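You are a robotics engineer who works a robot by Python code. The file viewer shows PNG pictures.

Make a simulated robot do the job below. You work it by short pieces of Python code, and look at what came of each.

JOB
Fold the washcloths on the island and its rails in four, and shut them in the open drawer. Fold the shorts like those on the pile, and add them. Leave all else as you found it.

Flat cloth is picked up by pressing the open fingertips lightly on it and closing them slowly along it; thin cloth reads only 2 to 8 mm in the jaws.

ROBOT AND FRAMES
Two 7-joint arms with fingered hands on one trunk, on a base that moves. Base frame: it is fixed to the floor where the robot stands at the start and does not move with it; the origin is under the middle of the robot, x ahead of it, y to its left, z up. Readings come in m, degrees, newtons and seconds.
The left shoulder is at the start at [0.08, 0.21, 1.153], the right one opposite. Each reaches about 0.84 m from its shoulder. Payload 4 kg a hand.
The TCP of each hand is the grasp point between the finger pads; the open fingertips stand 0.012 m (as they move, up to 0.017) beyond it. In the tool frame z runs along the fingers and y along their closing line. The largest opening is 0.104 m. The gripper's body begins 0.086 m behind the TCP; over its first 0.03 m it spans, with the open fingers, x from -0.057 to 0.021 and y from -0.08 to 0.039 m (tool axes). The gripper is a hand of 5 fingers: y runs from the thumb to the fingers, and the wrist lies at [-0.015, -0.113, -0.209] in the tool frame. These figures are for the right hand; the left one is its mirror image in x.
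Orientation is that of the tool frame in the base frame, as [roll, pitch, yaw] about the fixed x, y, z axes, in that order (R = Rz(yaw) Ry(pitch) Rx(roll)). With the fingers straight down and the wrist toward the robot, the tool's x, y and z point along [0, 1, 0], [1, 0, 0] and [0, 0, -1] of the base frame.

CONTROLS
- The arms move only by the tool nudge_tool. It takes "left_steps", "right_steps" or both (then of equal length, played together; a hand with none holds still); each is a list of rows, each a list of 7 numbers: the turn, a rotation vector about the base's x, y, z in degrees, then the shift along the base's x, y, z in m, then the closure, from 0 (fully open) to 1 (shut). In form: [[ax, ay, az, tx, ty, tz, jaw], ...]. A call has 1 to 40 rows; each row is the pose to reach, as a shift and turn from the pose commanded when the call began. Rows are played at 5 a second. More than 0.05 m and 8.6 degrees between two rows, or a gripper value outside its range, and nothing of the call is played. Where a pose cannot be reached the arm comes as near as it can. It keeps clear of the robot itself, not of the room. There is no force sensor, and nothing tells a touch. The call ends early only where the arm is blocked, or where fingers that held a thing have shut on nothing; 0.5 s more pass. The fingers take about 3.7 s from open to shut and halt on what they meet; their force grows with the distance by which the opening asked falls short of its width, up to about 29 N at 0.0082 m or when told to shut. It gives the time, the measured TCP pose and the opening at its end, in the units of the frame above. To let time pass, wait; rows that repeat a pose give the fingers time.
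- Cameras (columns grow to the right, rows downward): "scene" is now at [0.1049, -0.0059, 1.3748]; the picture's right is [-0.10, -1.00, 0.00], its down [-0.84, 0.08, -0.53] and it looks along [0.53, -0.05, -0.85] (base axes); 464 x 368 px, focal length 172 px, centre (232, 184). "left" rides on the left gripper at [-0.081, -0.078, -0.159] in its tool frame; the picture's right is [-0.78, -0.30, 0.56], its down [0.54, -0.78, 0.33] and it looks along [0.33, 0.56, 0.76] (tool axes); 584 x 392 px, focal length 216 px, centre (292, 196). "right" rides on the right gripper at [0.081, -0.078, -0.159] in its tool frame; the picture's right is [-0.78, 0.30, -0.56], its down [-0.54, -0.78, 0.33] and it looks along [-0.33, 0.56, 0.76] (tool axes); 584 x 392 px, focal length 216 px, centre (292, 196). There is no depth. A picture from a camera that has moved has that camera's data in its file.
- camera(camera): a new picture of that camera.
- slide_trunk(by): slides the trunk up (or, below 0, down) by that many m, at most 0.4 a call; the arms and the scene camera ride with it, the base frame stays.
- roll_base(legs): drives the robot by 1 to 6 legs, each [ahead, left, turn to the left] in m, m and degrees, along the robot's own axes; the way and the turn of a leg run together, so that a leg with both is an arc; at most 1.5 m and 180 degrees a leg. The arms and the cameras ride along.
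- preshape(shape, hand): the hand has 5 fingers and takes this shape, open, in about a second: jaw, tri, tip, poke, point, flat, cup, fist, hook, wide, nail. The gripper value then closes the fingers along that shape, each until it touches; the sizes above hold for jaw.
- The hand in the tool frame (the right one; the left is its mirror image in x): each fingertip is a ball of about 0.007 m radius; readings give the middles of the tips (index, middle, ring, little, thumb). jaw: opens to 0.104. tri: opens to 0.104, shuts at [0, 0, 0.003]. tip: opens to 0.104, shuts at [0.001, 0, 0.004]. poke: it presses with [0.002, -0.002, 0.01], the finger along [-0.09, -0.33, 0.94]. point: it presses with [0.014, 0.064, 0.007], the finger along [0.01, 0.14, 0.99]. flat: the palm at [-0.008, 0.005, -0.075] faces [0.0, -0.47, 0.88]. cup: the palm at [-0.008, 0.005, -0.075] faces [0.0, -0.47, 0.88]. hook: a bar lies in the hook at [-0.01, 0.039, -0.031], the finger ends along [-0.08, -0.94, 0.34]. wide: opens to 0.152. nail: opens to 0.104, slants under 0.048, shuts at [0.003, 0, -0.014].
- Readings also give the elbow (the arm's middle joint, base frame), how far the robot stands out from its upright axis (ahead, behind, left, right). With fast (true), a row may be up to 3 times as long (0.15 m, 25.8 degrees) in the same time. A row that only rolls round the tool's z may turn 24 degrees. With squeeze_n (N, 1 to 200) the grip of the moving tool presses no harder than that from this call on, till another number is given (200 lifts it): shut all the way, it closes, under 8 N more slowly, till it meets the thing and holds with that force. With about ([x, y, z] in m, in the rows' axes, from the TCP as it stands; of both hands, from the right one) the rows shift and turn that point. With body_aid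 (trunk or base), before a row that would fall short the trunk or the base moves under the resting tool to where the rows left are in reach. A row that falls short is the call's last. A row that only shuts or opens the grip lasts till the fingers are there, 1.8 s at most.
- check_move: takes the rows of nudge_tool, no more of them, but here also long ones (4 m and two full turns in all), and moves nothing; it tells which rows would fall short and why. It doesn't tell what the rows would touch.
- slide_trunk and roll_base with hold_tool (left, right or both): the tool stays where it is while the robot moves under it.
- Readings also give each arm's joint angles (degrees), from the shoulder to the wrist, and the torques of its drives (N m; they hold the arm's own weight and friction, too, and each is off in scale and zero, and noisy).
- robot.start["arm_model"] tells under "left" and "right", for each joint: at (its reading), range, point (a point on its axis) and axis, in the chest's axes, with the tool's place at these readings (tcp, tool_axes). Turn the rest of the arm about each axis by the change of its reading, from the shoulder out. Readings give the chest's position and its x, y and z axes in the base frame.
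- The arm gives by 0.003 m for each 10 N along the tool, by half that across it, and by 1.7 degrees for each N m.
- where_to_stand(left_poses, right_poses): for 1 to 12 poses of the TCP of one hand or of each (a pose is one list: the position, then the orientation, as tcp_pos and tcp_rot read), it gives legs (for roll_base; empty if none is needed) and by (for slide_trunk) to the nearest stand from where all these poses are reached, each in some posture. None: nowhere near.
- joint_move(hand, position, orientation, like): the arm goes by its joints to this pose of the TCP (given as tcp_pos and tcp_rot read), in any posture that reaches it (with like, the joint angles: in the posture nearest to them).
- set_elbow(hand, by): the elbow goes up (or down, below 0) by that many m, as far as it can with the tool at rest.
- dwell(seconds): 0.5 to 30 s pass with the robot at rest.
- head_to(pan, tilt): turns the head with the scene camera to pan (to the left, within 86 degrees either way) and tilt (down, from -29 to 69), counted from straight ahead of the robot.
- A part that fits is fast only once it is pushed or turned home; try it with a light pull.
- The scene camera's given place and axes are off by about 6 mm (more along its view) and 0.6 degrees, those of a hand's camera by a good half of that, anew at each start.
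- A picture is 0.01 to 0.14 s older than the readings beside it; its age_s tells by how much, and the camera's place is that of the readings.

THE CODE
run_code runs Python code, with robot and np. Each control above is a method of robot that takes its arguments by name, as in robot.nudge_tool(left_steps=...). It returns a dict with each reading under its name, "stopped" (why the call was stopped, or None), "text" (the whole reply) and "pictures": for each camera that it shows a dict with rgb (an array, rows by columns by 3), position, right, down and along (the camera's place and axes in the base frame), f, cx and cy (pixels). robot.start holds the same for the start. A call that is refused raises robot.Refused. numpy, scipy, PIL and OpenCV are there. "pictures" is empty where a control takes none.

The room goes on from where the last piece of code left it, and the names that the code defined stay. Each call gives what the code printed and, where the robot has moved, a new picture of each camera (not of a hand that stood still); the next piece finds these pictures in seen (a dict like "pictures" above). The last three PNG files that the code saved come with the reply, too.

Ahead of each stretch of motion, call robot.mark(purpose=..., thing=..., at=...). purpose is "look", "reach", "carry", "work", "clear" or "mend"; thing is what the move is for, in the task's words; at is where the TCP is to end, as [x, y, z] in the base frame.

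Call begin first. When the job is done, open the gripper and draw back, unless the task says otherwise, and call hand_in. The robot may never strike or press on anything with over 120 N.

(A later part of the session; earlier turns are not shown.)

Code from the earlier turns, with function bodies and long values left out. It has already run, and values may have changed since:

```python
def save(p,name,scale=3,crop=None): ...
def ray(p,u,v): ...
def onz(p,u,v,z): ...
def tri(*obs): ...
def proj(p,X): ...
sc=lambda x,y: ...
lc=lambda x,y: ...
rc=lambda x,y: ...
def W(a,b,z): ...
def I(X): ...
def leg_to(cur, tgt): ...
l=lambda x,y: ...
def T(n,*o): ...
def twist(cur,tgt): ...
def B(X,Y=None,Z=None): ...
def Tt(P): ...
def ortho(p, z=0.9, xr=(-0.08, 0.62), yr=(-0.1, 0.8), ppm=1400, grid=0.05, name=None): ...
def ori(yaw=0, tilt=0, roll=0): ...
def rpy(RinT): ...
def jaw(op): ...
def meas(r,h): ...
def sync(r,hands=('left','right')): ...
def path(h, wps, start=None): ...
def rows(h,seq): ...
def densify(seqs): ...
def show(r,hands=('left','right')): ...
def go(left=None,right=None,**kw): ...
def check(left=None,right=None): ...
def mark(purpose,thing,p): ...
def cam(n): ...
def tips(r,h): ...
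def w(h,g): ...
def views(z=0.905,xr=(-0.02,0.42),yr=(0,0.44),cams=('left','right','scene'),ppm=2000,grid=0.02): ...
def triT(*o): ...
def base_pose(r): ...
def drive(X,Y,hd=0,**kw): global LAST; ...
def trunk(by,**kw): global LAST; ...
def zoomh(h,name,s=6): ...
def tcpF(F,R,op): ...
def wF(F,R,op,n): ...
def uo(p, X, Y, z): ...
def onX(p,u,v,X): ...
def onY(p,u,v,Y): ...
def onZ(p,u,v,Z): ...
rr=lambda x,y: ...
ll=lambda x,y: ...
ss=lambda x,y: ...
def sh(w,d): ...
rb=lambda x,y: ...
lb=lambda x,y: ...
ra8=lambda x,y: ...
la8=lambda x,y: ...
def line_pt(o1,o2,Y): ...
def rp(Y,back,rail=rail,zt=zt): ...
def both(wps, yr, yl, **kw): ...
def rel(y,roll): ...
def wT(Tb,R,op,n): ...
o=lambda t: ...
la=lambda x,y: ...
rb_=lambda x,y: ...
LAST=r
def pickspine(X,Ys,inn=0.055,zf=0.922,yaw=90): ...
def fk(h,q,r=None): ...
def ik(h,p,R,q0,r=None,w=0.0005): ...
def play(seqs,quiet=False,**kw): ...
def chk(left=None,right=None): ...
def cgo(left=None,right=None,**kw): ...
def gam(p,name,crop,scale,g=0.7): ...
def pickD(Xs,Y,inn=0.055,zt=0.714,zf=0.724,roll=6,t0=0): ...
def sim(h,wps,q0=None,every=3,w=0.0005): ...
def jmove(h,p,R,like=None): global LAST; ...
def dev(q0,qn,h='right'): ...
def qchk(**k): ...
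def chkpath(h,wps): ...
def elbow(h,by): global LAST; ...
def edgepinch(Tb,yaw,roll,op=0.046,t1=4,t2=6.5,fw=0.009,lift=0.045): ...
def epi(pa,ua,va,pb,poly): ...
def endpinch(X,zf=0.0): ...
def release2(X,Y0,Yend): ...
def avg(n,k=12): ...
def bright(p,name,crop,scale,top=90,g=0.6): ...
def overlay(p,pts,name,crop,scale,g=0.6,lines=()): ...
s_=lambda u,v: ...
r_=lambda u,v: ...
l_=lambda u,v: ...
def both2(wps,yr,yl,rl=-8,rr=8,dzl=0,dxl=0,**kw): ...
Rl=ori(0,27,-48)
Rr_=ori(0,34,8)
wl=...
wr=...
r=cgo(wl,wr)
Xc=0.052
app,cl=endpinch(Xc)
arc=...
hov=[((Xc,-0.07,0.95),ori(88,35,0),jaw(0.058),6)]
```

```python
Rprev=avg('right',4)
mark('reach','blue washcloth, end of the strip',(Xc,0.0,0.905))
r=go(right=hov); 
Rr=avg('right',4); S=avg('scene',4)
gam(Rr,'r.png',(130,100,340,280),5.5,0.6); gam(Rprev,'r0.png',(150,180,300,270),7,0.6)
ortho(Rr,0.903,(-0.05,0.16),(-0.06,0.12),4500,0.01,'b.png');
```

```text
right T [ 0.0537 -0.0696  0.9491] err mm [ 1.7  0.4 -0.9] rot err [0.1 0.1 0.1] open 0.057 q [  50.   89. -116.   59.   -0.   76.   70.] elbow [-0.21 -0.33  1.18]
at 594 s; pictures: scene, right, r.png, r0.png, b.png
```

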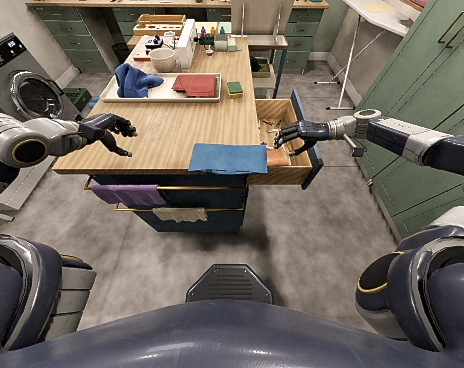

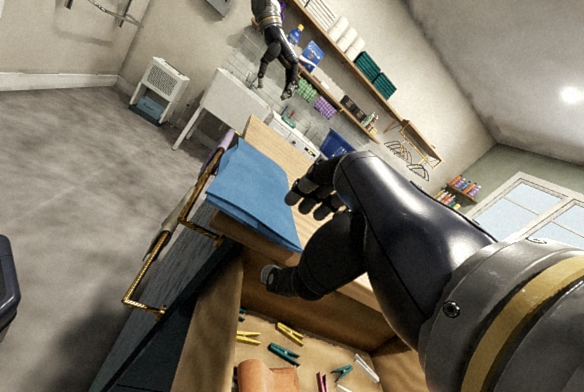

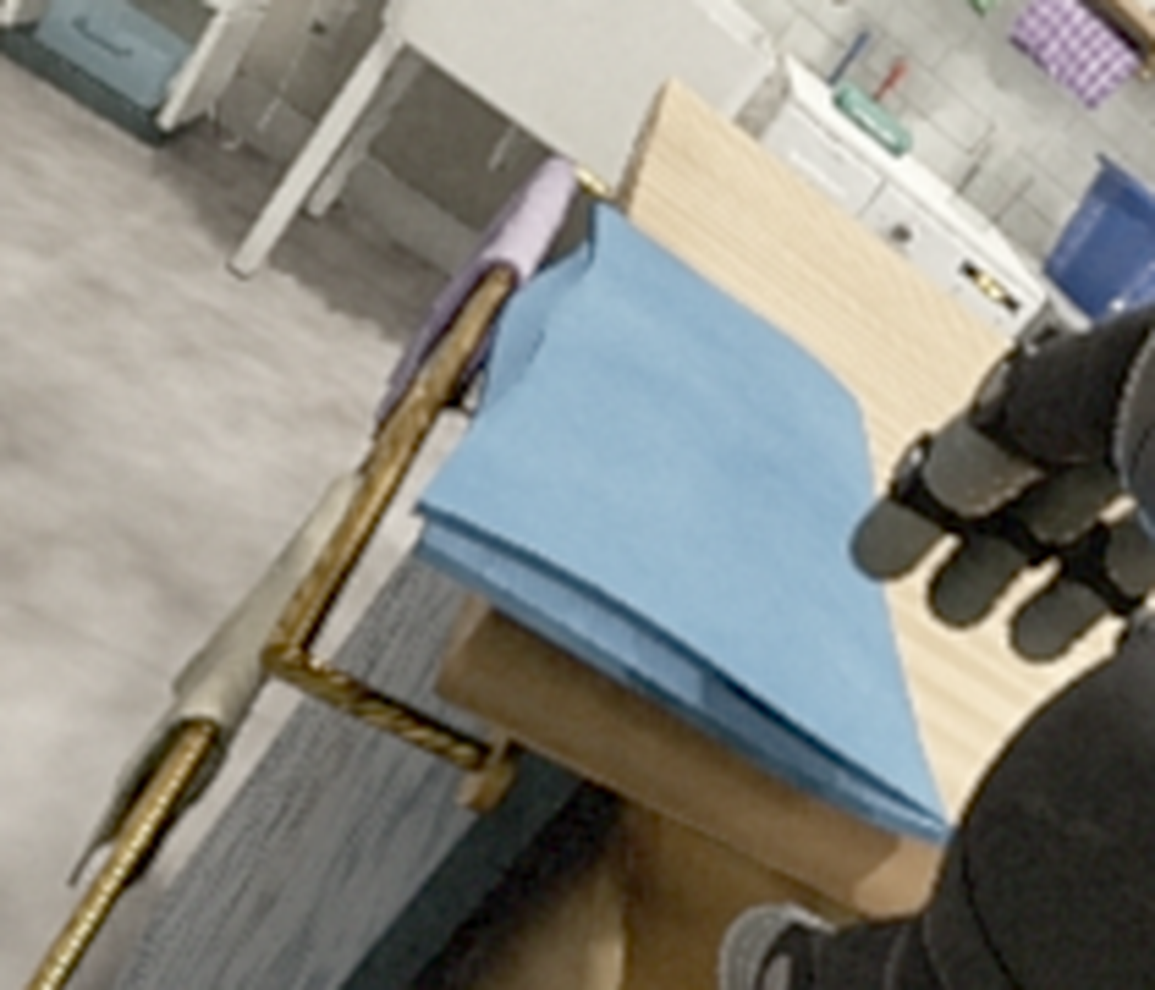

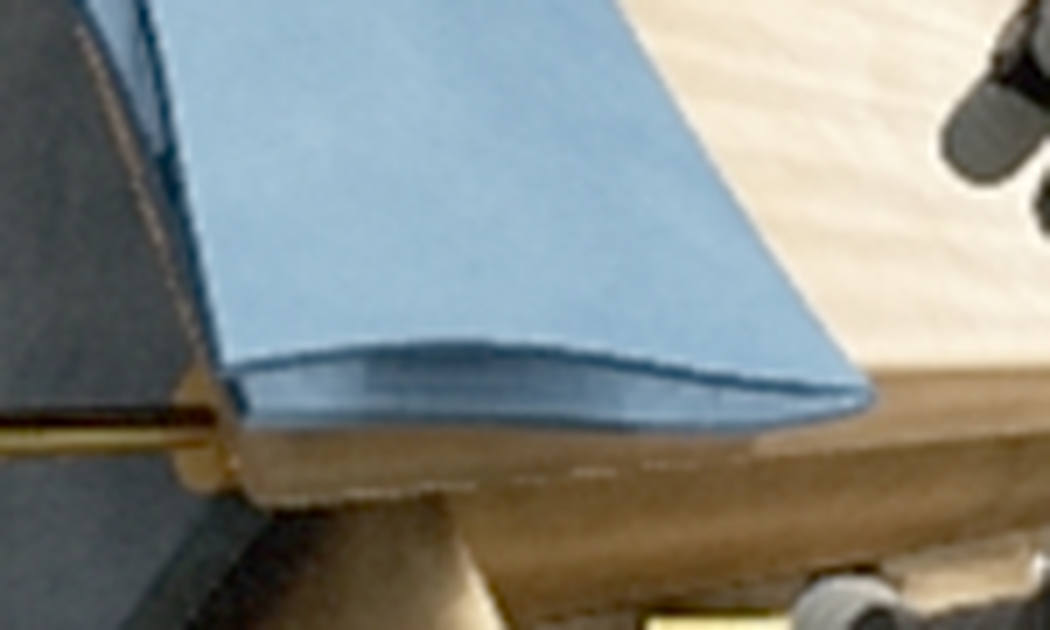

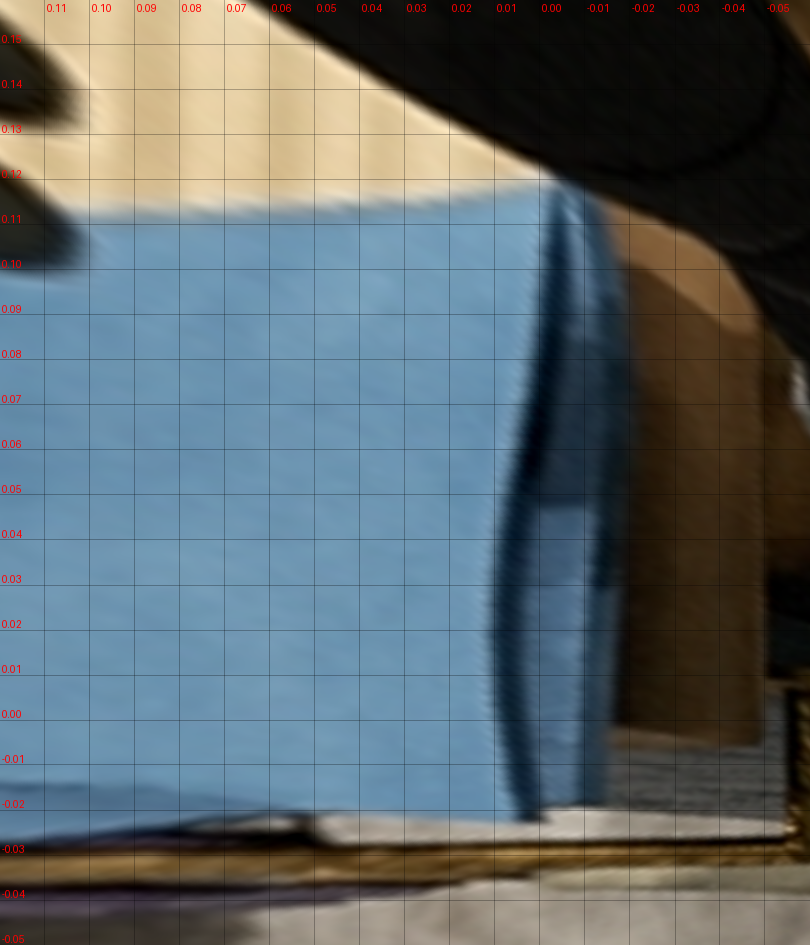

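```python
def endpinch2(X,deep=0.012,yaw=88,op_end=0.008):
    R9=ori(yaw,38,0); Yd=deep-0.005
    app=[wT((X,-0.045,0.886),R9,0.058,4),wT((X,-0.028,0.880),R9,0.056,2),wT((X,-0.008,0.882),R9,0.052,3)]
    w3=wT((X,Yd,0.911),R9,op_end,4)
    cl=[wT((X,-0.0055,0.897),R9,0.042,3),wT((X,-0.003,0.909),R9,0.036,2),wT((X,Yd,0.910),R9,0.028,2),w3,(w3[0]+[0,0,0.0005],R9,1,2),(None,None,1,1),((X,Yd+0.014,0.955),ori(yaw,34,0),1,4)]
    return app,cl
Xc=0.046
app,cl=endpinch2(Xc)
r=cgo(None,app+cl,squeeze_n=12); show(r,('right',))
gam(cam('right'),'r.png',(130,100,380,330),4.5,0.6); gam(cam('scene'),'s.png',(170,110,320,200),7,0.6)
```

```text
right T [0.0475 0.0218 0.9551] err mm [1.5 0.8 0.1] rot err [0.  0.1 0.1] open 0.0127 q [  45.   91. -115.   71.    0.   60.   73.] elbow [-0.19 -0.31  1.19]
right T [0.0475 0.0218 0.9551] err mm [1.5 0.8 0.1] rot err [0.  0.1 0.1] open 0.0127 q [  45.   91. -115.   71.    0.   60.   73.] elbow [-0.19 -0.31  1.19]
at 603 s; pictures: scene, right, r.png, s.png
```

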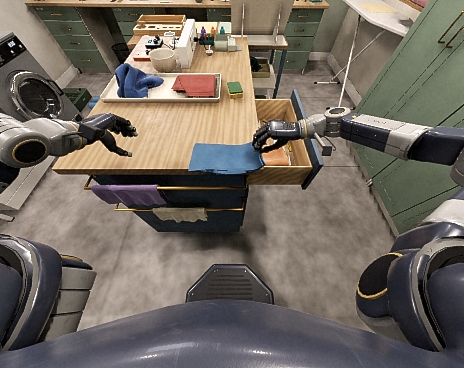

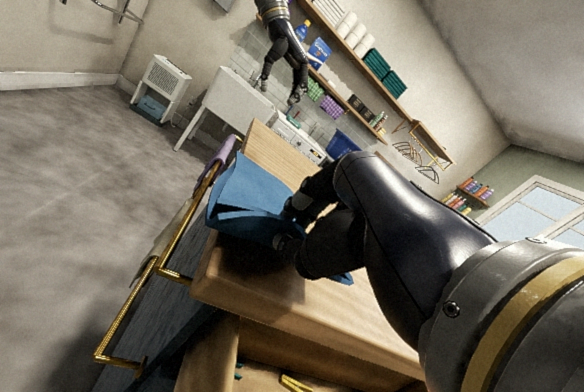

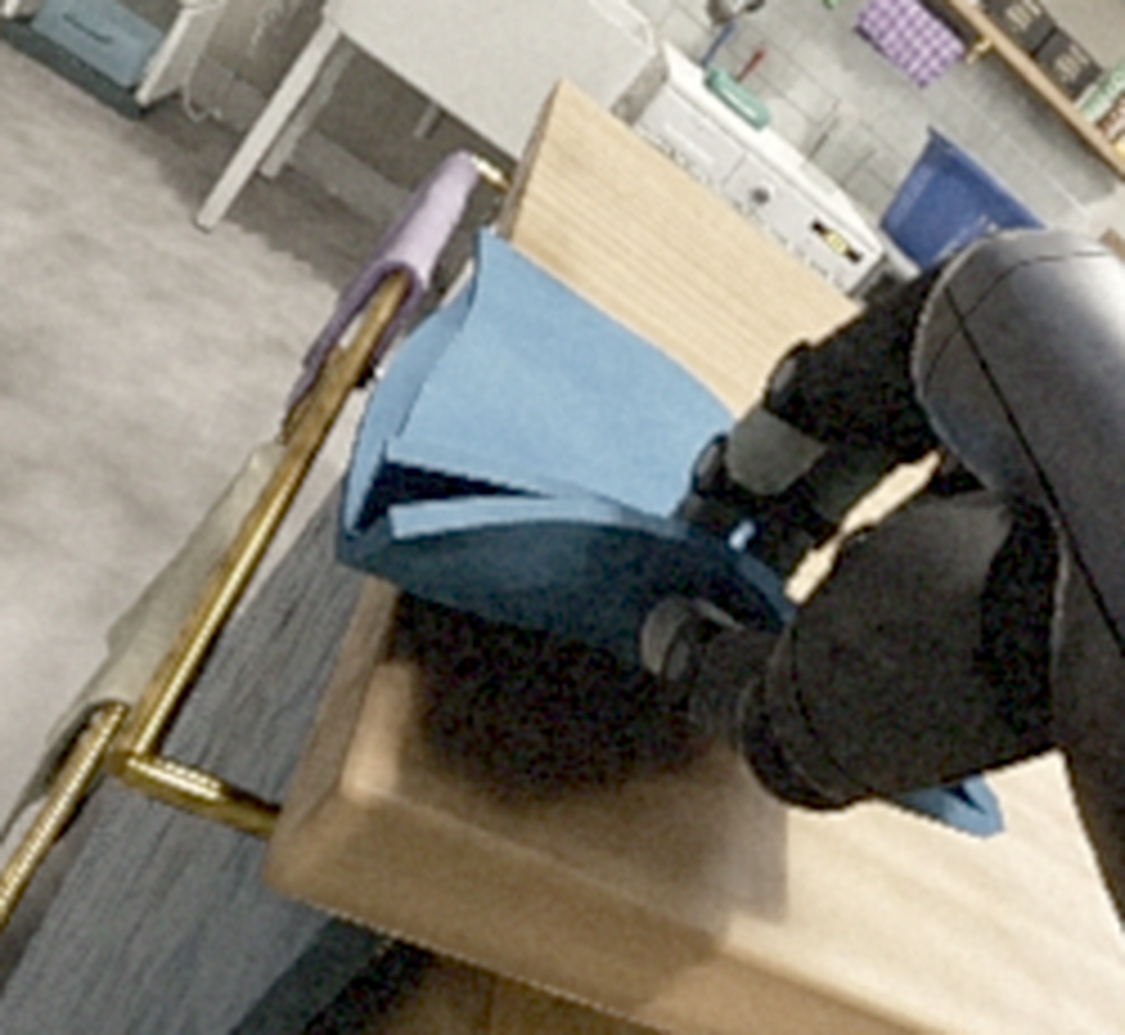

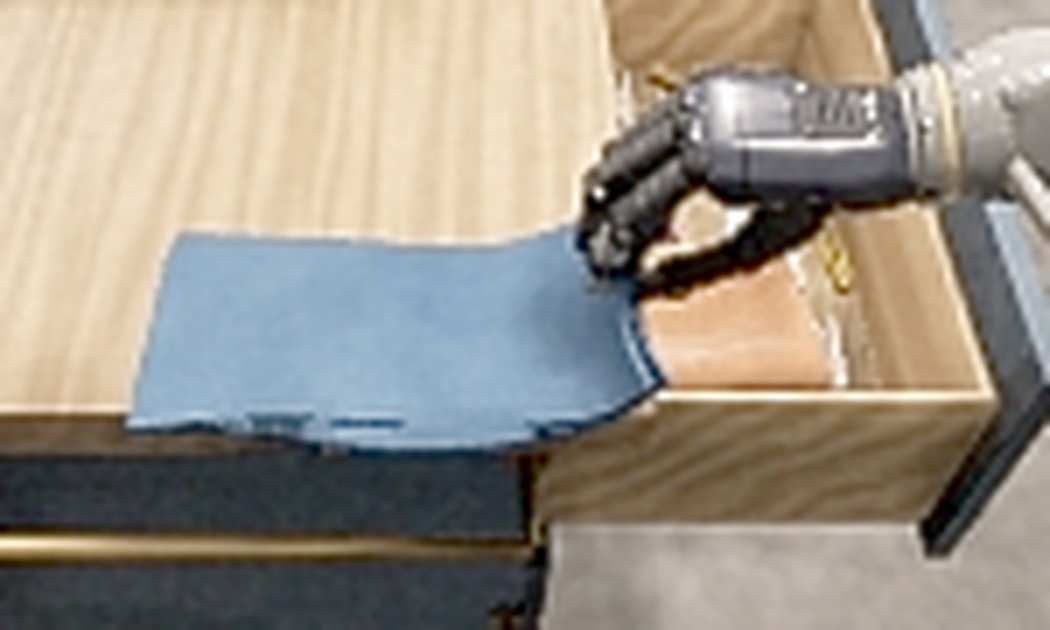

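```python
mark('work','blue washcloth, second fold',(Xc+0.01,0.215,0.945))
arc=[((Xc+0.002,0.06,0.99),ori(88,22,0),1,4),((Xc+0.005,0.122,1.002),ori(88,8,0),1,4),((Xc+0.007,0.178,0.982),ori(88,-5,0),1,4),((Xc+0.009,0.212,0.945),ori(88,-14,0),1,4)]
r=cgo(None,arc); show(r,('right',))
views(0.912,(-0.06,0.2),(0.04,0.34),ppm=3000)
```

```text
right T [0.0568 0.2128 0.945 ] err mm [1.8 0.8 0. ] rot err [-0.1 -0.2 -0. ] open 0.0073 q [  -3.  101. -113.   54.  -52.   60.  140.] elbow [-0.1  -0.09  1.24]
right T [0.0568 0.2128 0.945 ] err mm [1.8 0.8 0. ] rot err [-0.1 -0.2 -0. ] open 0.0073 q [  -3.  101. -113.   54.  -52.   60.  140.] elbow [-0.1  -0.09  1.24]
at 608 s; pictures: scene, right, a.png, b.png, c.png
```

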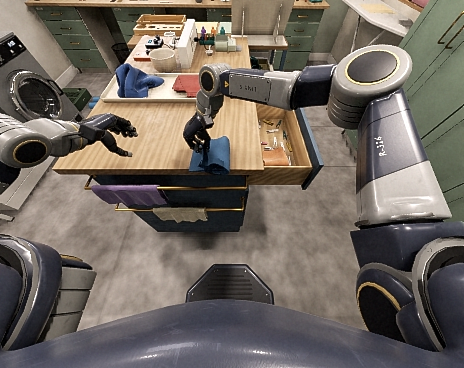

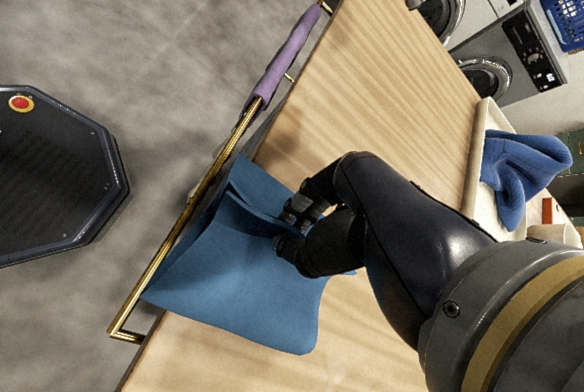

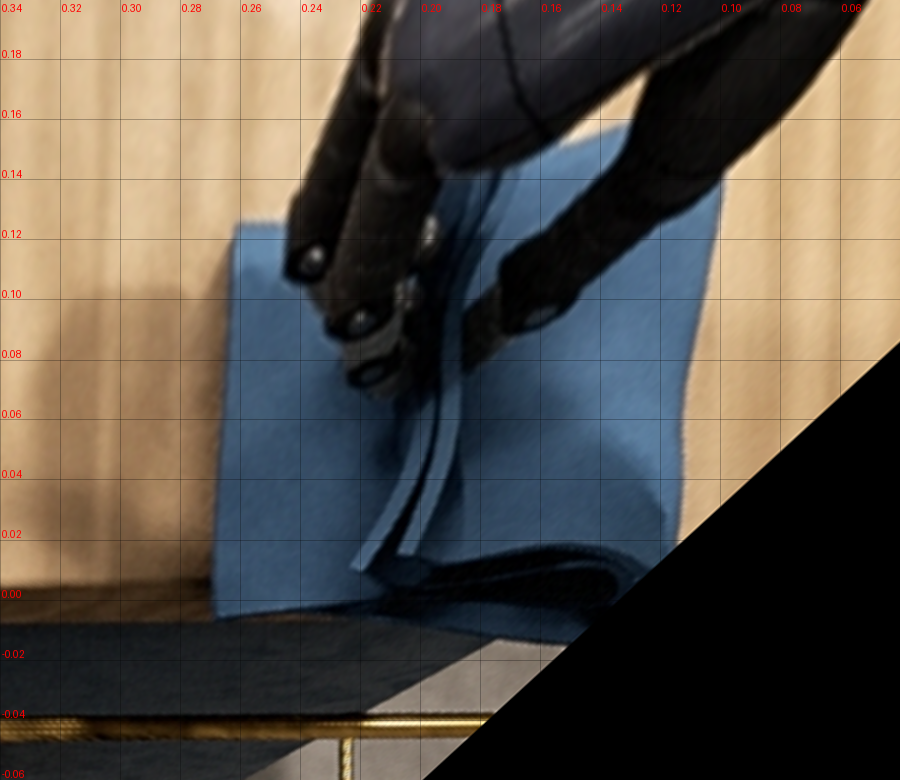

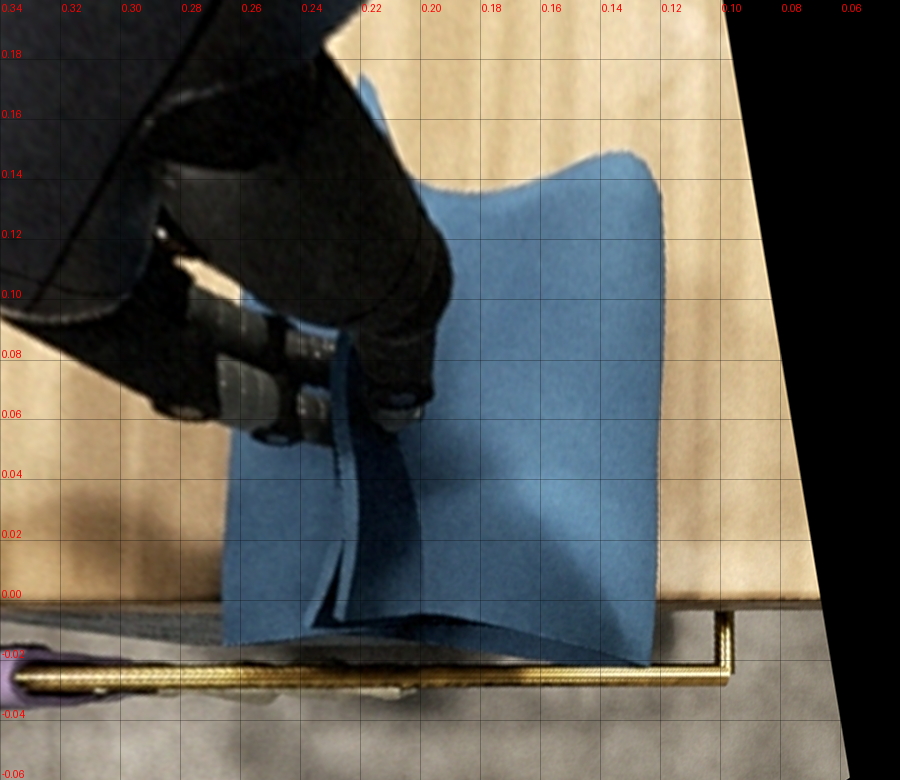

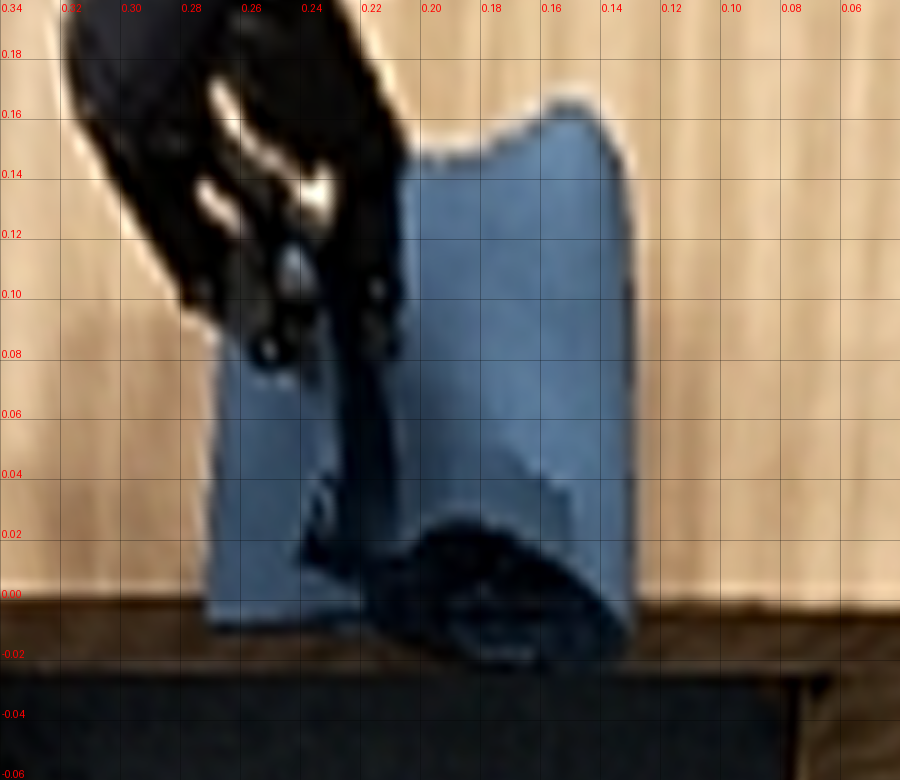

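```python
Xr=Xc+0.008
wr=[((Xr,0.221,0.941),ori(88,-14,0),1,2)]+release2(Xr,0.224,0.262)
mark('clear','blue washcloth, second fold',wr[-1][0])
r=cgo(None,wr); show(r,('right',))
views(0.916,(-0.06,0.2),(0.04,0.34),ppm=3000)
```

```text
right T [0.0553 0.138  0.9852] err mm [1.3 1.  0.2] rot err [ 0.2  0.1 -0.2] open 0.068 q [ 27.  93. -96.  72. -43.  54. 118.] elbow [-0.13 -0.24  1.19]
right T [0.0553 0.138  0.9852] err mm [1.3 1.  0.2] rot err [ 0.2  0.1 -0.2] open 0.068 q [ 27.  93. -96.  72. -43.  54. 118.] elbow [-0.13 -0.24  1.19]
at 613 s; pictures: scene, right, a.png, b.png, c.png
```

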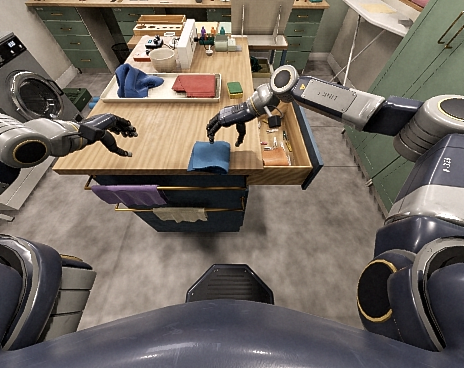

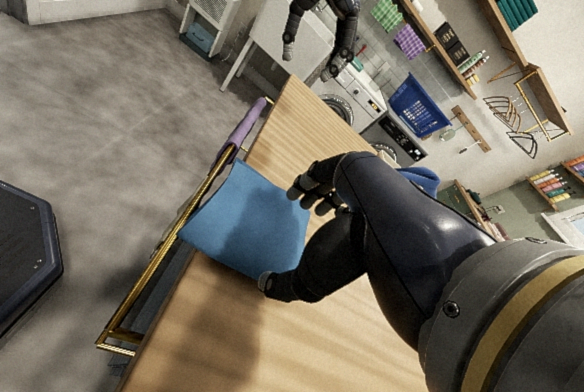

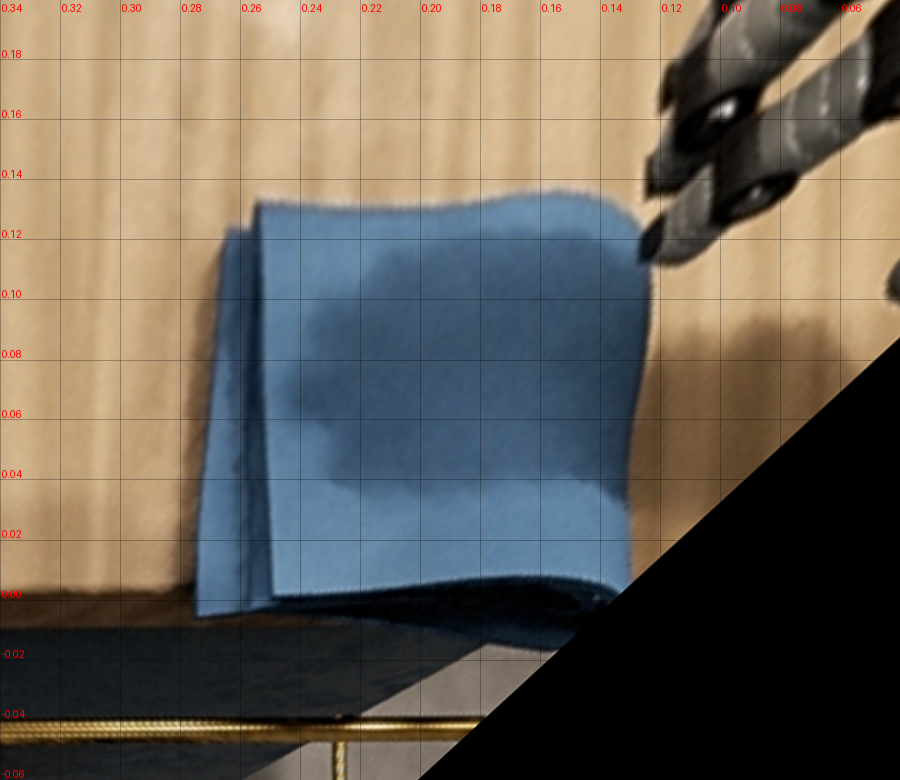

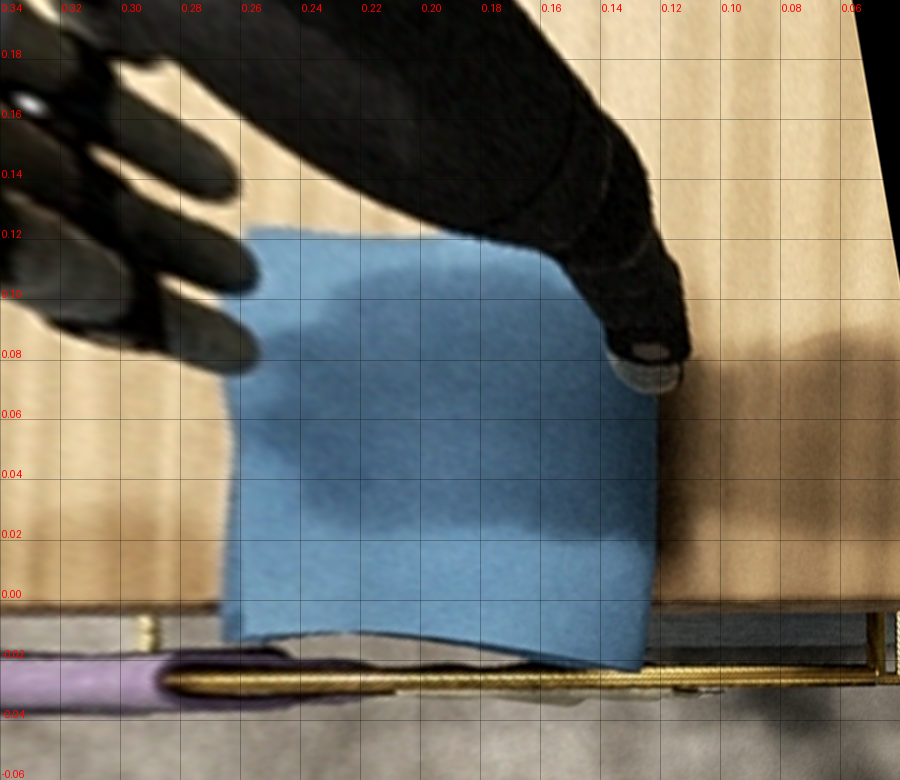

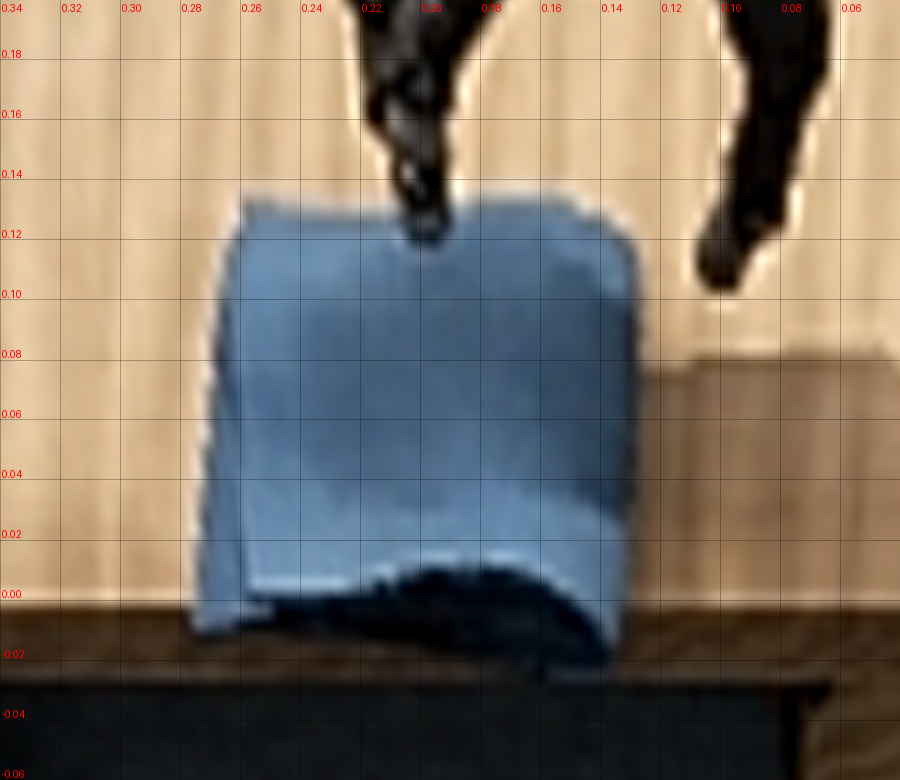

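```python
def nearpinch(Y,Xe=0.006,deep=0.014,tilt=38,roll=0,op_end=0.016):
    R=ori(0,tilt,roll); X0=Xe-0.0085; Xd=X0+deep
    app=[wT((X0-0.04,Y,0.888),R,0.066,4),wT((X0-0.022,Y,0.881),R,0.066,2),wT((X0-0.003,Y,0.883),R,0.066,2)]
    lift=[wT((X0,Y,0.897),R,0.058,2),wT((X0+0.002,Y,0.909),R,0.05,2),wT((Xd,Y,0.910),R,0.042,3)]
    w3=wT((Xd,Y,0.911),R,op_end,5)
    cl=[w3,(w3[0]+[0,0,0.0005],R,1,2),(None,None,1,1)]
    return app,lift,cl
Yp=0.215
app,lift,cl=nearpinch(Yp)
tr=[((0.01,0.175,0.985),ori(50,24,0),jaw(0.068),6),((-0.035,0.208,0.96),ori(6,35,0),jaw(0.066),6)]
sim('right',tr+app+lift+cl,every=3); print(chk(None,tr+app+lift+cl))
```

```text
[0.04 0.15 0.98] [  33.  101. -107.   92.  -47.   21.  141.] 0.0 elb [-0.15 -0.26  1.24] wr [-0.01 -0.02  1.15]
[0.01 0.18 0.98] [  16.  124. -134.  110.  -18.  -22.  148.] 0.0 elb [-0.16 -0.17  1.36] wr [-0.1   0.02  1.13]
[-0.02  0.19  0.98] [  -4.  121. -135.  118.   18.  -61.  136.] 0.0 elb [-0.14 -0.09  1.34] wr [-0.19  0.09  1.1 ]
[-0.04  0.21  0.96] [ -22.  108. -133.  109.   37.  -93.  140.] 0.0 elb [-0.12  0.    1.28] wr [-0.25  0.17  1.07]
[-0.02  0.21  0.92] [ -26.  100. -136.  100.   35.  -96.  143.] 0.0 elb [-0.12  0.03  1.24] wr [-0.24  0.19  1.02]
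[0.01 0.22 0.91] [ -26.   97. -138.   94.   34.  -93.  142.] 0.0 elb [-0.12  0.03  1.23] wr [-0.21  0.2   1.  ]
[0.02 0.22 0.91] [ -24.   99. -139.   92.   34.  -90.  141.] 0.0 elb [-0.11  0.02  1.24] wr [-0.19  0.2   1.01]
[0.02 0.22 0.93] [ -24.  101. -137.   94.   35.  -90.  140.] 0.0 elb [-0.12  0.01  1.25] wr [-0.2   0.2   1.03]
[0.03 0.22 0.93] [ -23.  101. -138.   93.   34.  -89.  139.] 0.0 elb [-0.12  0.01  1.25] wr [-0.19  0.2   1.02]
[0.03 0.22 0.92] [ -24.  100. -138.   93.   34.  -90.  140.] 0.0 elb [-0.12  0.02  1.24] wr [-0.19  0.2   1.02]
[0.02 0.22 0.92] [ -24.  100. -138.   94.   34.  -91.  140.] 0.0 elb [-0.12  0.02  1.24] wr [-0.2   0.2   1.02]
[0.02 0.22 0.92] [ -24.  100. -138.   94.   34.  -91.  140.] 0.0 elb [-0.12  0.02  1.24] wr [-0.2   0.2   1.02]
right hand would fall short: row 2, 3, 4, 5, 6, 7, 8, 9, 10, 11 (row 2: joint 5, 7 at its end (1 is at the shoulder); short by 0.051 m and 37.0 degrees; another posture of the arm reaches the last pose; with body_aid the robot looks for a place from which the rows are in reach)
right fingertips at the last pose, as now bent (base frame): [[0.914, 0.349, 0.945], [0.897, 0.345, 0.945], [0.881, 0.343, 0.949], [0.864, 0.346, 0.96], [0.893, 0.413, 0.894]]
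False
at 613 s; pictures: scene
```

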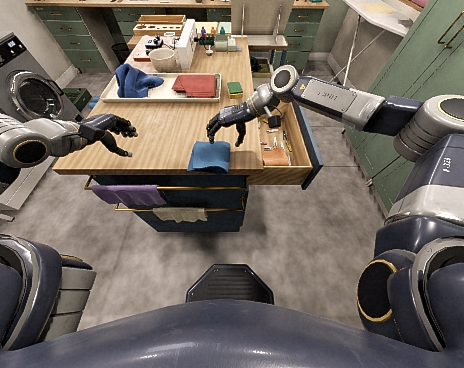

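```python
q0=np.array(LAST['right_joint angles'])
Ph=np.array([-0.04,0.212,0.965]); Rh=ori(0,36,0)
for seed in ([30,55,-85,115,10,-85,90],[20,70,-90,115,20,-85,110],[10,85,-105,115,30,-85,125]):
    q1,e=ik('right',Ph,Rh,np.array(seed,float),w=0.0005)
    print('q1',q1.round(0),round(e,4),'elb',fk('right',q1)[2][3].round(2))
    for s in np.linspace(0,1,7)[1:-1]:
        p_,R_,pts=fk('right',q0+(q1-q0)*s)[:3]
        tp=[p_+R_.apply(t) for t in ([0,0.04,0.003],[0,-0.04,0.003],[-0.03,0.04,0])]
        print('   ',p_.round(3),'min tip z',round(min(t[2] for t in tp),3))
```

```text
q1 [  -8.   62.  -93.  105.  -11. -113.   93.] 0.0 elb [-0.12 -0.07  1.04]
    [0.064 0.247 1.017] min tip z 0.993
    [0.067 0.312 1.052] min tip z 1.02
    [0.067 0.334 1.067] min tip z 1.032
    [0.055 0.32  1.051] min tip z 1.017
    [0.021 0.277 1.01 ] min tip z 0.979
q1 [ -11.   76. -103.  105.    6. -114.  108.] 0.0 elb [-0.1  -0.06  1.11]
    [0.061 0.247 1.02 ] min tip z 0.996
    [0.063 0.313 1.051] min tip z 1.021
    [0.061 0.337 1.058] min tip z 1.026
    [0.048 0.325 1.036] min tip z 1.005
    [0.014 0.281 0.996] min tip z 0.968
q1 [ -15.   89. -114.  105.   22. -110.  123.] 0.0 elb [-0.09 -0.03  1.18]
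    [0.054 0.249 1.021] min tip z 0.998
    [0.05  0.319 1.047] min tip z 1.019
    [0.045 0.347 1.047] min tip z 1.017
    [0.032 0.335 1.019] min tip z 0.992
    [0.003 0.288 0.982] min tip z 0.957
at 613 s; pictures: none, as the robot has not moved
```

```python
Yp=0.203
app,lift,cl=nearpinch(Yp)
tl=[((-0.02,0.34,1.01),ori(0,26,-6),jaw(0.06),6),((-0.035,0.215,0.955),ori(0,36,0),jaw(0.066),8)]
sim('left',tl+app+lift+cl,every=6); print(chk(tl+app+lift+cl,None))
trr=[((0.05,0.0,1.0),ori(80,28,0),jaw(0.06),5),((0.02,-0.07,1.0),ori(55,33,0),jaw(0.05),4),((-0.0,-0.08,1.01),ori(15,33,5),jaw(0.04),5)]
sim('right',trr,every=2); print(chkpath('right',trr))
```

```text
[-0.02  0.34  1.01] [ 86.  66. -91. 137.  27. -61.  56.] 0.0 elb [-0.38  0.61  1.06] wr [-0.21  0.38  1.15]
[-0.03  0.23  0.97] [  60.   45. -111.  136.  -22.  -84.   68.] 0.0 elb [-0.29  0.53  0.97] wr [-0.24  0.26  1.08]
[-0.01  0.2   0.91] [  55.   41. -120.  122.  -38.  -80.   80.] 0.0 elb [-0.28  0.51  0.96] wr [-0.23  0.22  1.01]
[0.02 0.2  0.92] [  51.   43. -110.  118.  -32.  -76.   78.] 0.0 elb [-0.27  0.5   0.96] wr [-0.19  0.22  1.02]
[0.03 0.2  0.93] [  50.   43. -108.  118.  -31.  -76.   76.] 0.0 elb [-0.26  0.5   0.96] wr [-0.19  0.22  1.02]
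[0.02 0.2  0.92] [  51.   43. -111.  119.  -32.  -76.   77.] 0.0 elb [-0.27  0.5   0.96] wr [-0.2   0.22  1.02]
[0.02 0.2  0.92] [  51.   43. -111.  119.  -32.  -76.   77.] 0.0 elb [-0.27  0.5   0.96] wr [-0.2   0.22  1.02]
True
[0.05 0.1  0.99] [ 37.  89. -94.  77. -41.  52. 115.] 0.0 elb [-0.16 -0.29  1.17] wr [ 0.06 -0.08  1.15]
[0.05 0.03 1.  ] [ 49.  85. -91.  79. -38.  56. 108.] 0.0 elb [-0.21 -0.33  1.15] wr [ 0.04 -0.16  1.14]
[ 0.05 -0.02  1.  ] [ 61.  81. -91.  85. -38.  53. 107.] 0.0 elb [-0.26 -0.36  1.13] wr [ 0.   -0.22  1.13]
[ 0.03 -0.06  1.  ] [ 74.  80. -93.  96. -40.  43. 111.] 0.0 elb [-0.33 -0.38  1.13] wr [-0.06 -0.25  1.12]
[ 0.01 -0.07  1.  ] [ 83.  84. -99. 108. -42.  25. 119.] 0.0 elb [-0.37 -0.39  1.15] wr [-0.11 -0.24  1.11]
[ 0.   -0.08  1.01] [  84.   98. -109.  120.  -38.   -2.  128.] 0.0 elb [-0.38 -0.39  1.22] wr [-0.16 -0.21  1.12]
[ 0.   -0.08  1.01] [  77.  109. -117.  130.  -21.  -29.  127.] 0.0 elb [-0.35 -0.37  1.28] wr [-0.19 -0.17  1.12]
(True, 'every row is in reach\nright fingertips at the last pose, as now bent (base frame): [[0.631, 0.305, 1.029], [0.617, 0.296, 1.028], [0.601, 0.')
at 613 s; pictures: scene
```

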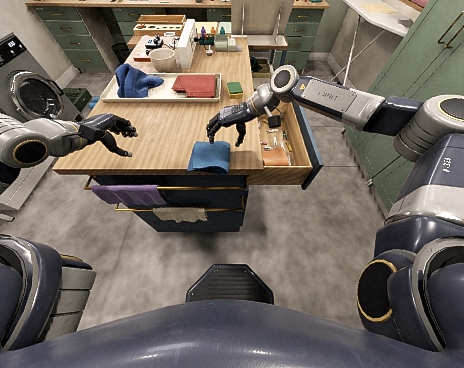

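```python
S=cam('scene')
print([onZ(S,u,v,0).round(2) for u,v in [(345,132),(380,205),(400,225)]])
def jpath(h,P,R,seed):
    q0=np.array(LAST[h+'_joint angles']); q1,e=ik(h,np.array(P,float),R,np.array(seed,float))
    print('q1',q1.round(0),round(e,4),'elb',fk(h,q1)[2][3].round(2))
    for s in np.linspace(0,1,7)[1:-1]:
        p_,R_,pts=fk(h,q0+(q1-q0)*s)[:3]
        tp=[p_+R_.apply(t) for t in ([0,0.04,0.003],[0,-0.04,0.003],[-0.03,0.04,0])]
        print('   ',p_.round(3),'min tip z',round(min(t[2] for t in tp),3))
    return q1
Pk=(0.0,-0.12,1.03); Rk=ori(8,30,5)
q1=jpath('right',Pk,Rk,[60,45,-80,125,10,-55,55])
```

```text
[array([ 1.22, -1.21,  0.  ]), array([ 0.28, -1.2 ,  0.  ]), array([ 0.1 , -1.28,  0.  ])]
q1 [ 90.  62. -84. 130.  44. -50.  32.] 0.0 elb [-0.41 -0.35  1.03]
    [0.069 0.142 1.031] min tip z 1.007
    [0.096 0.106 1.079] min tip z 1.047
    [0.116 0.038 1.104] min tip z 1.069
    [ 0.11  -0.037  1.097] min tip z 1.064
    [ 0.069 -0.095  1.067] min tip z 1.038
at 613 s; pictures: none, as the robot has not moved
```

```python
mark('clear','blue washcloth, second fold',Pk)
r=jmove('right',Pk,Rk,q1)
mark('reach','folded blue washcloth',(0.018,Yp,0.92))
r=cgo(tl+app,None); show(r,('left',))
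L=avg('left',4); Rr=avg('right',4)
gam(L,'l.png',(200,120,460,340),4.5,0.6); gam(Rr,'r.png',(60,80,300,280),5,0.6)
```

```text
None
right T [-0.001  -0.1203  1.0304] err mm [0. 0. 0.] rot err [0. 0. 0.] open 0.068 q [ 90.  60. -82. 131.  45. -52.  30.] elbow [-0.41 -0.35  1.02]
left T [0.0256 0.2023 0.9093] err mm [ 1.5 -0.7 -0.7] rot err [0.1 0.2 0.2] open 0.0638 q [  50.   44. -113.  117.  -33.  -76.   81.] elbow [-0.26  0.51  0.97]
left T [0.0256 0.2023 0.9093] err mm [ 1.5 -0.7 -0.7] rot err [0.1 0.2 0.2] open 0.0638 q [  50.   44. -113.  117.  -33.  -76.   81.] elbow [-0.26  0.51  0.97]
at 621 s; pictures: scene, right, left, l.png, r.png
```

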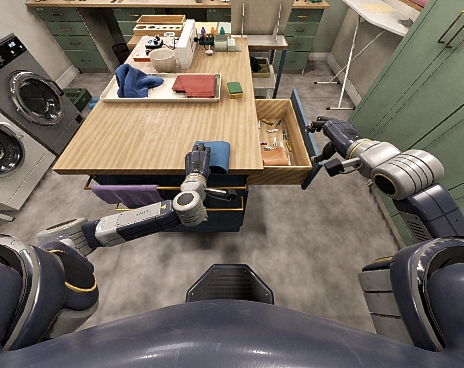

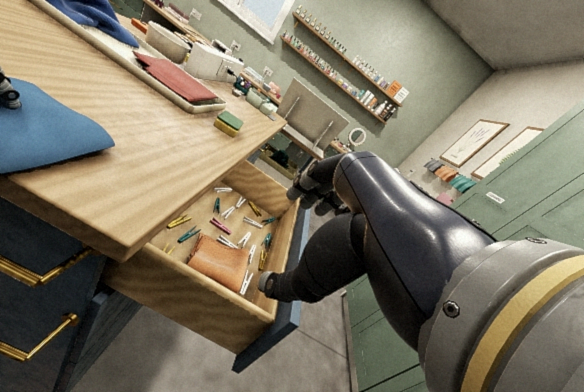

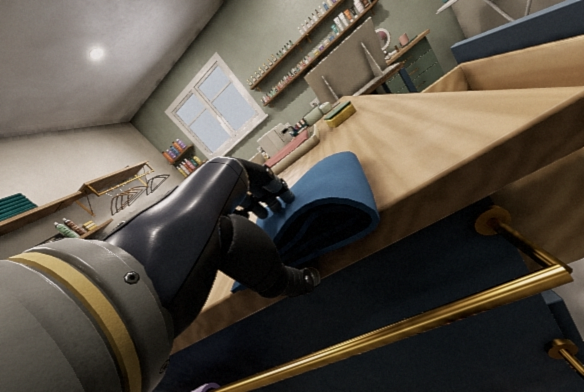

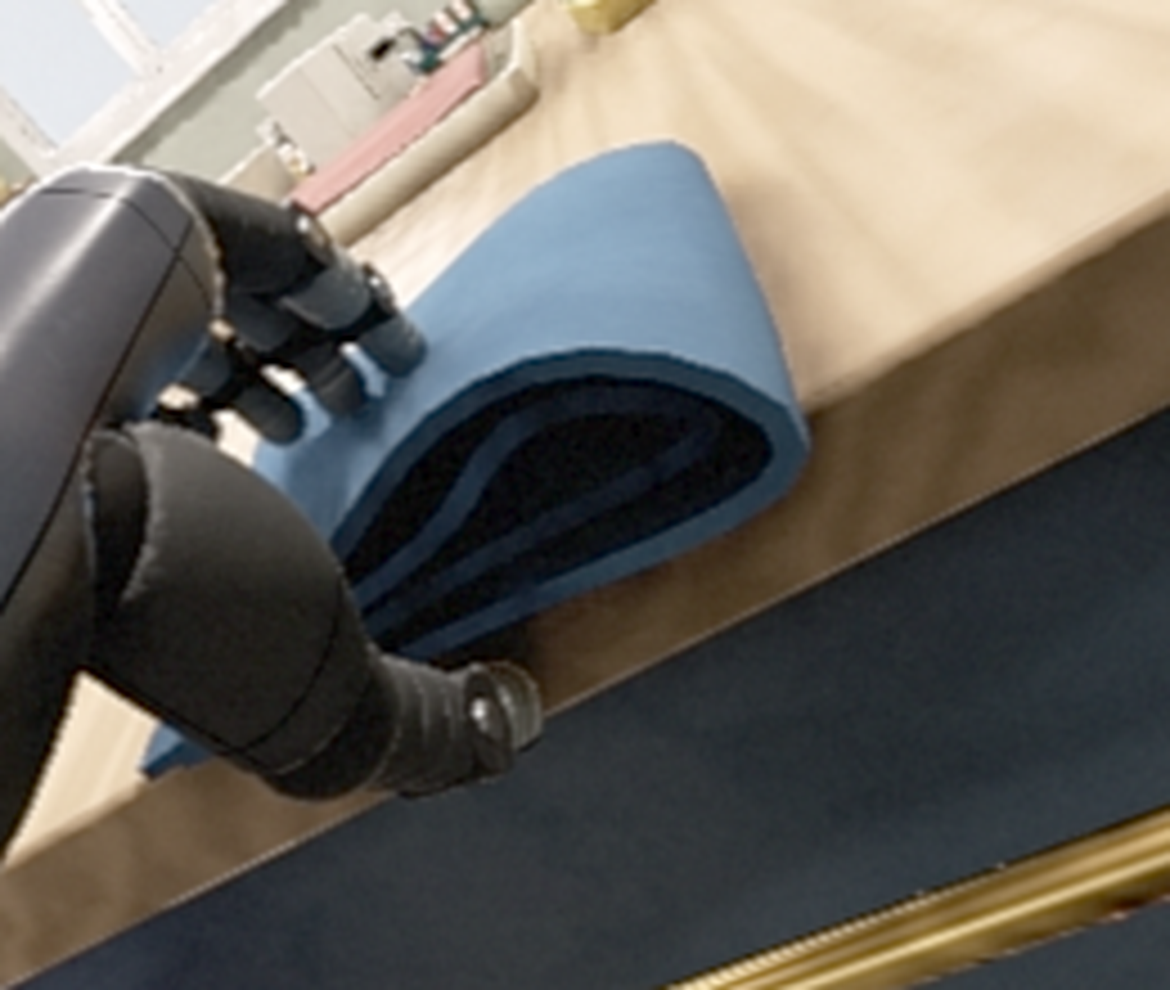

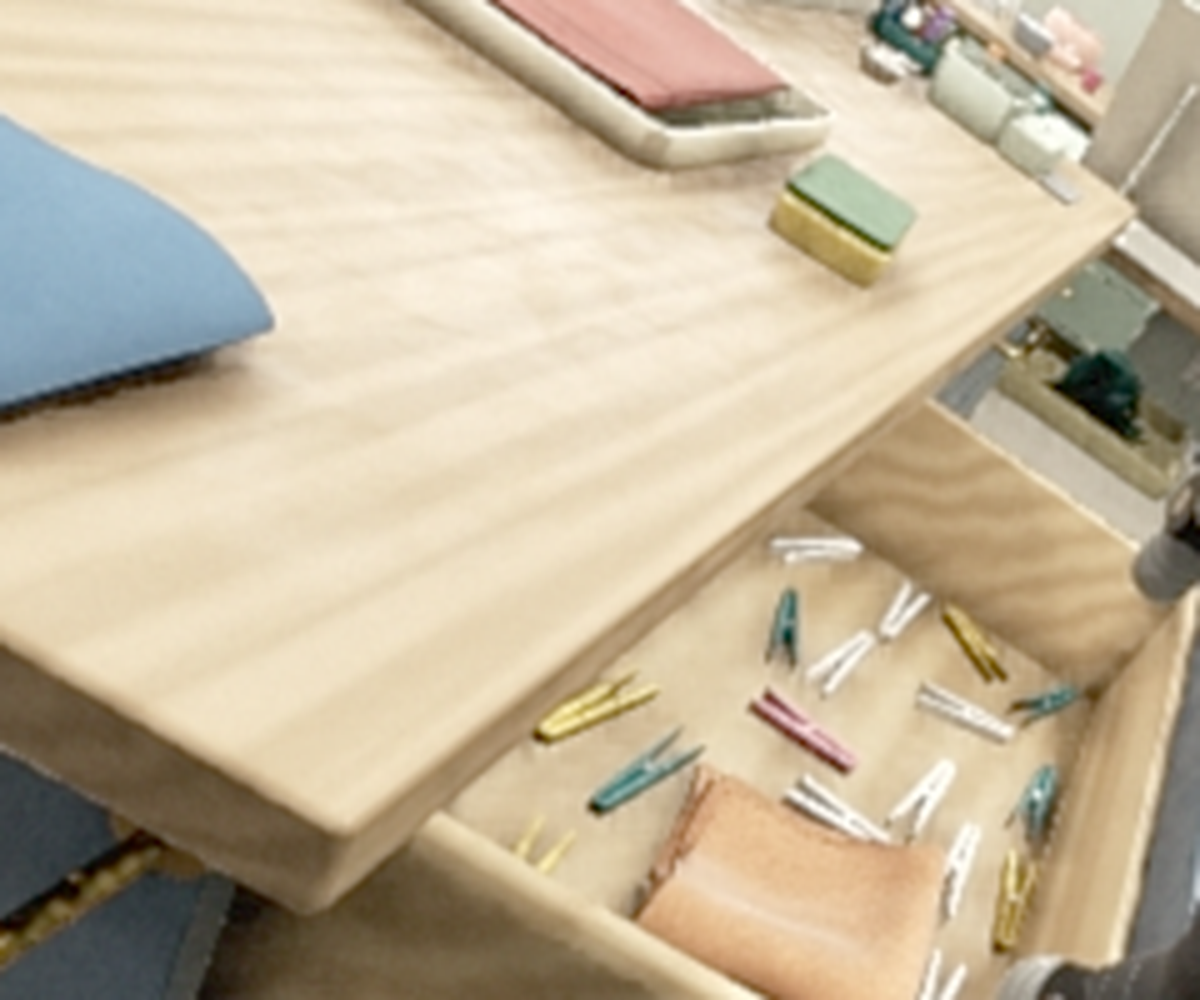

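```python
r=go(left=lift)
L=avg('left',3); gam(L,'l0.png',(200,120,460,340),4,0.5)
r=go(left=cl,squeeze_n=12); show(r,('left',)); print(tips(r,'left').round(3))
L=avg('left',3); gam(L,'l.png',(200,120,460,340),4,0.5)
```

```text
left T [0.0333 0.203  0.929 ] err mm [ 1.6  0.  -0.6] rot err [0.1 0.2 0.2] open 0.0425 q [  48.   46. -108.  118.  -29.  -77.   78.] elbow [-0.25  0.51  0.97]
left T [0.023  0.2033 0.9226] err mm [ 1.5  0.3 -0.5] rot err [0.2 0.1 0.2] open 0.0177 q [  50.   45. -111.  119.  -31.  -78.   79.] elbow [-0.26  0.51  0.97]
left T [0.023  0.2033 0.9226] err mm [ 1.5  0.3 -0.5] rot err [0.2 0.1 0.2] open 0.0177 q [  50.   45. -111.  119.  -31.  -78.   79.] elbow [-0.26  0.51  0.97]
[[0.039 0.197 0.93 ]
 [0.037 0.215 0.93 ]
 [0.034 0.231 0.93 ]
 [0.025 0.246 0.94 ]
 [0.015 0.204 0.915]]
at 625 s; pictures: scene, left, l0.png, l.png
```

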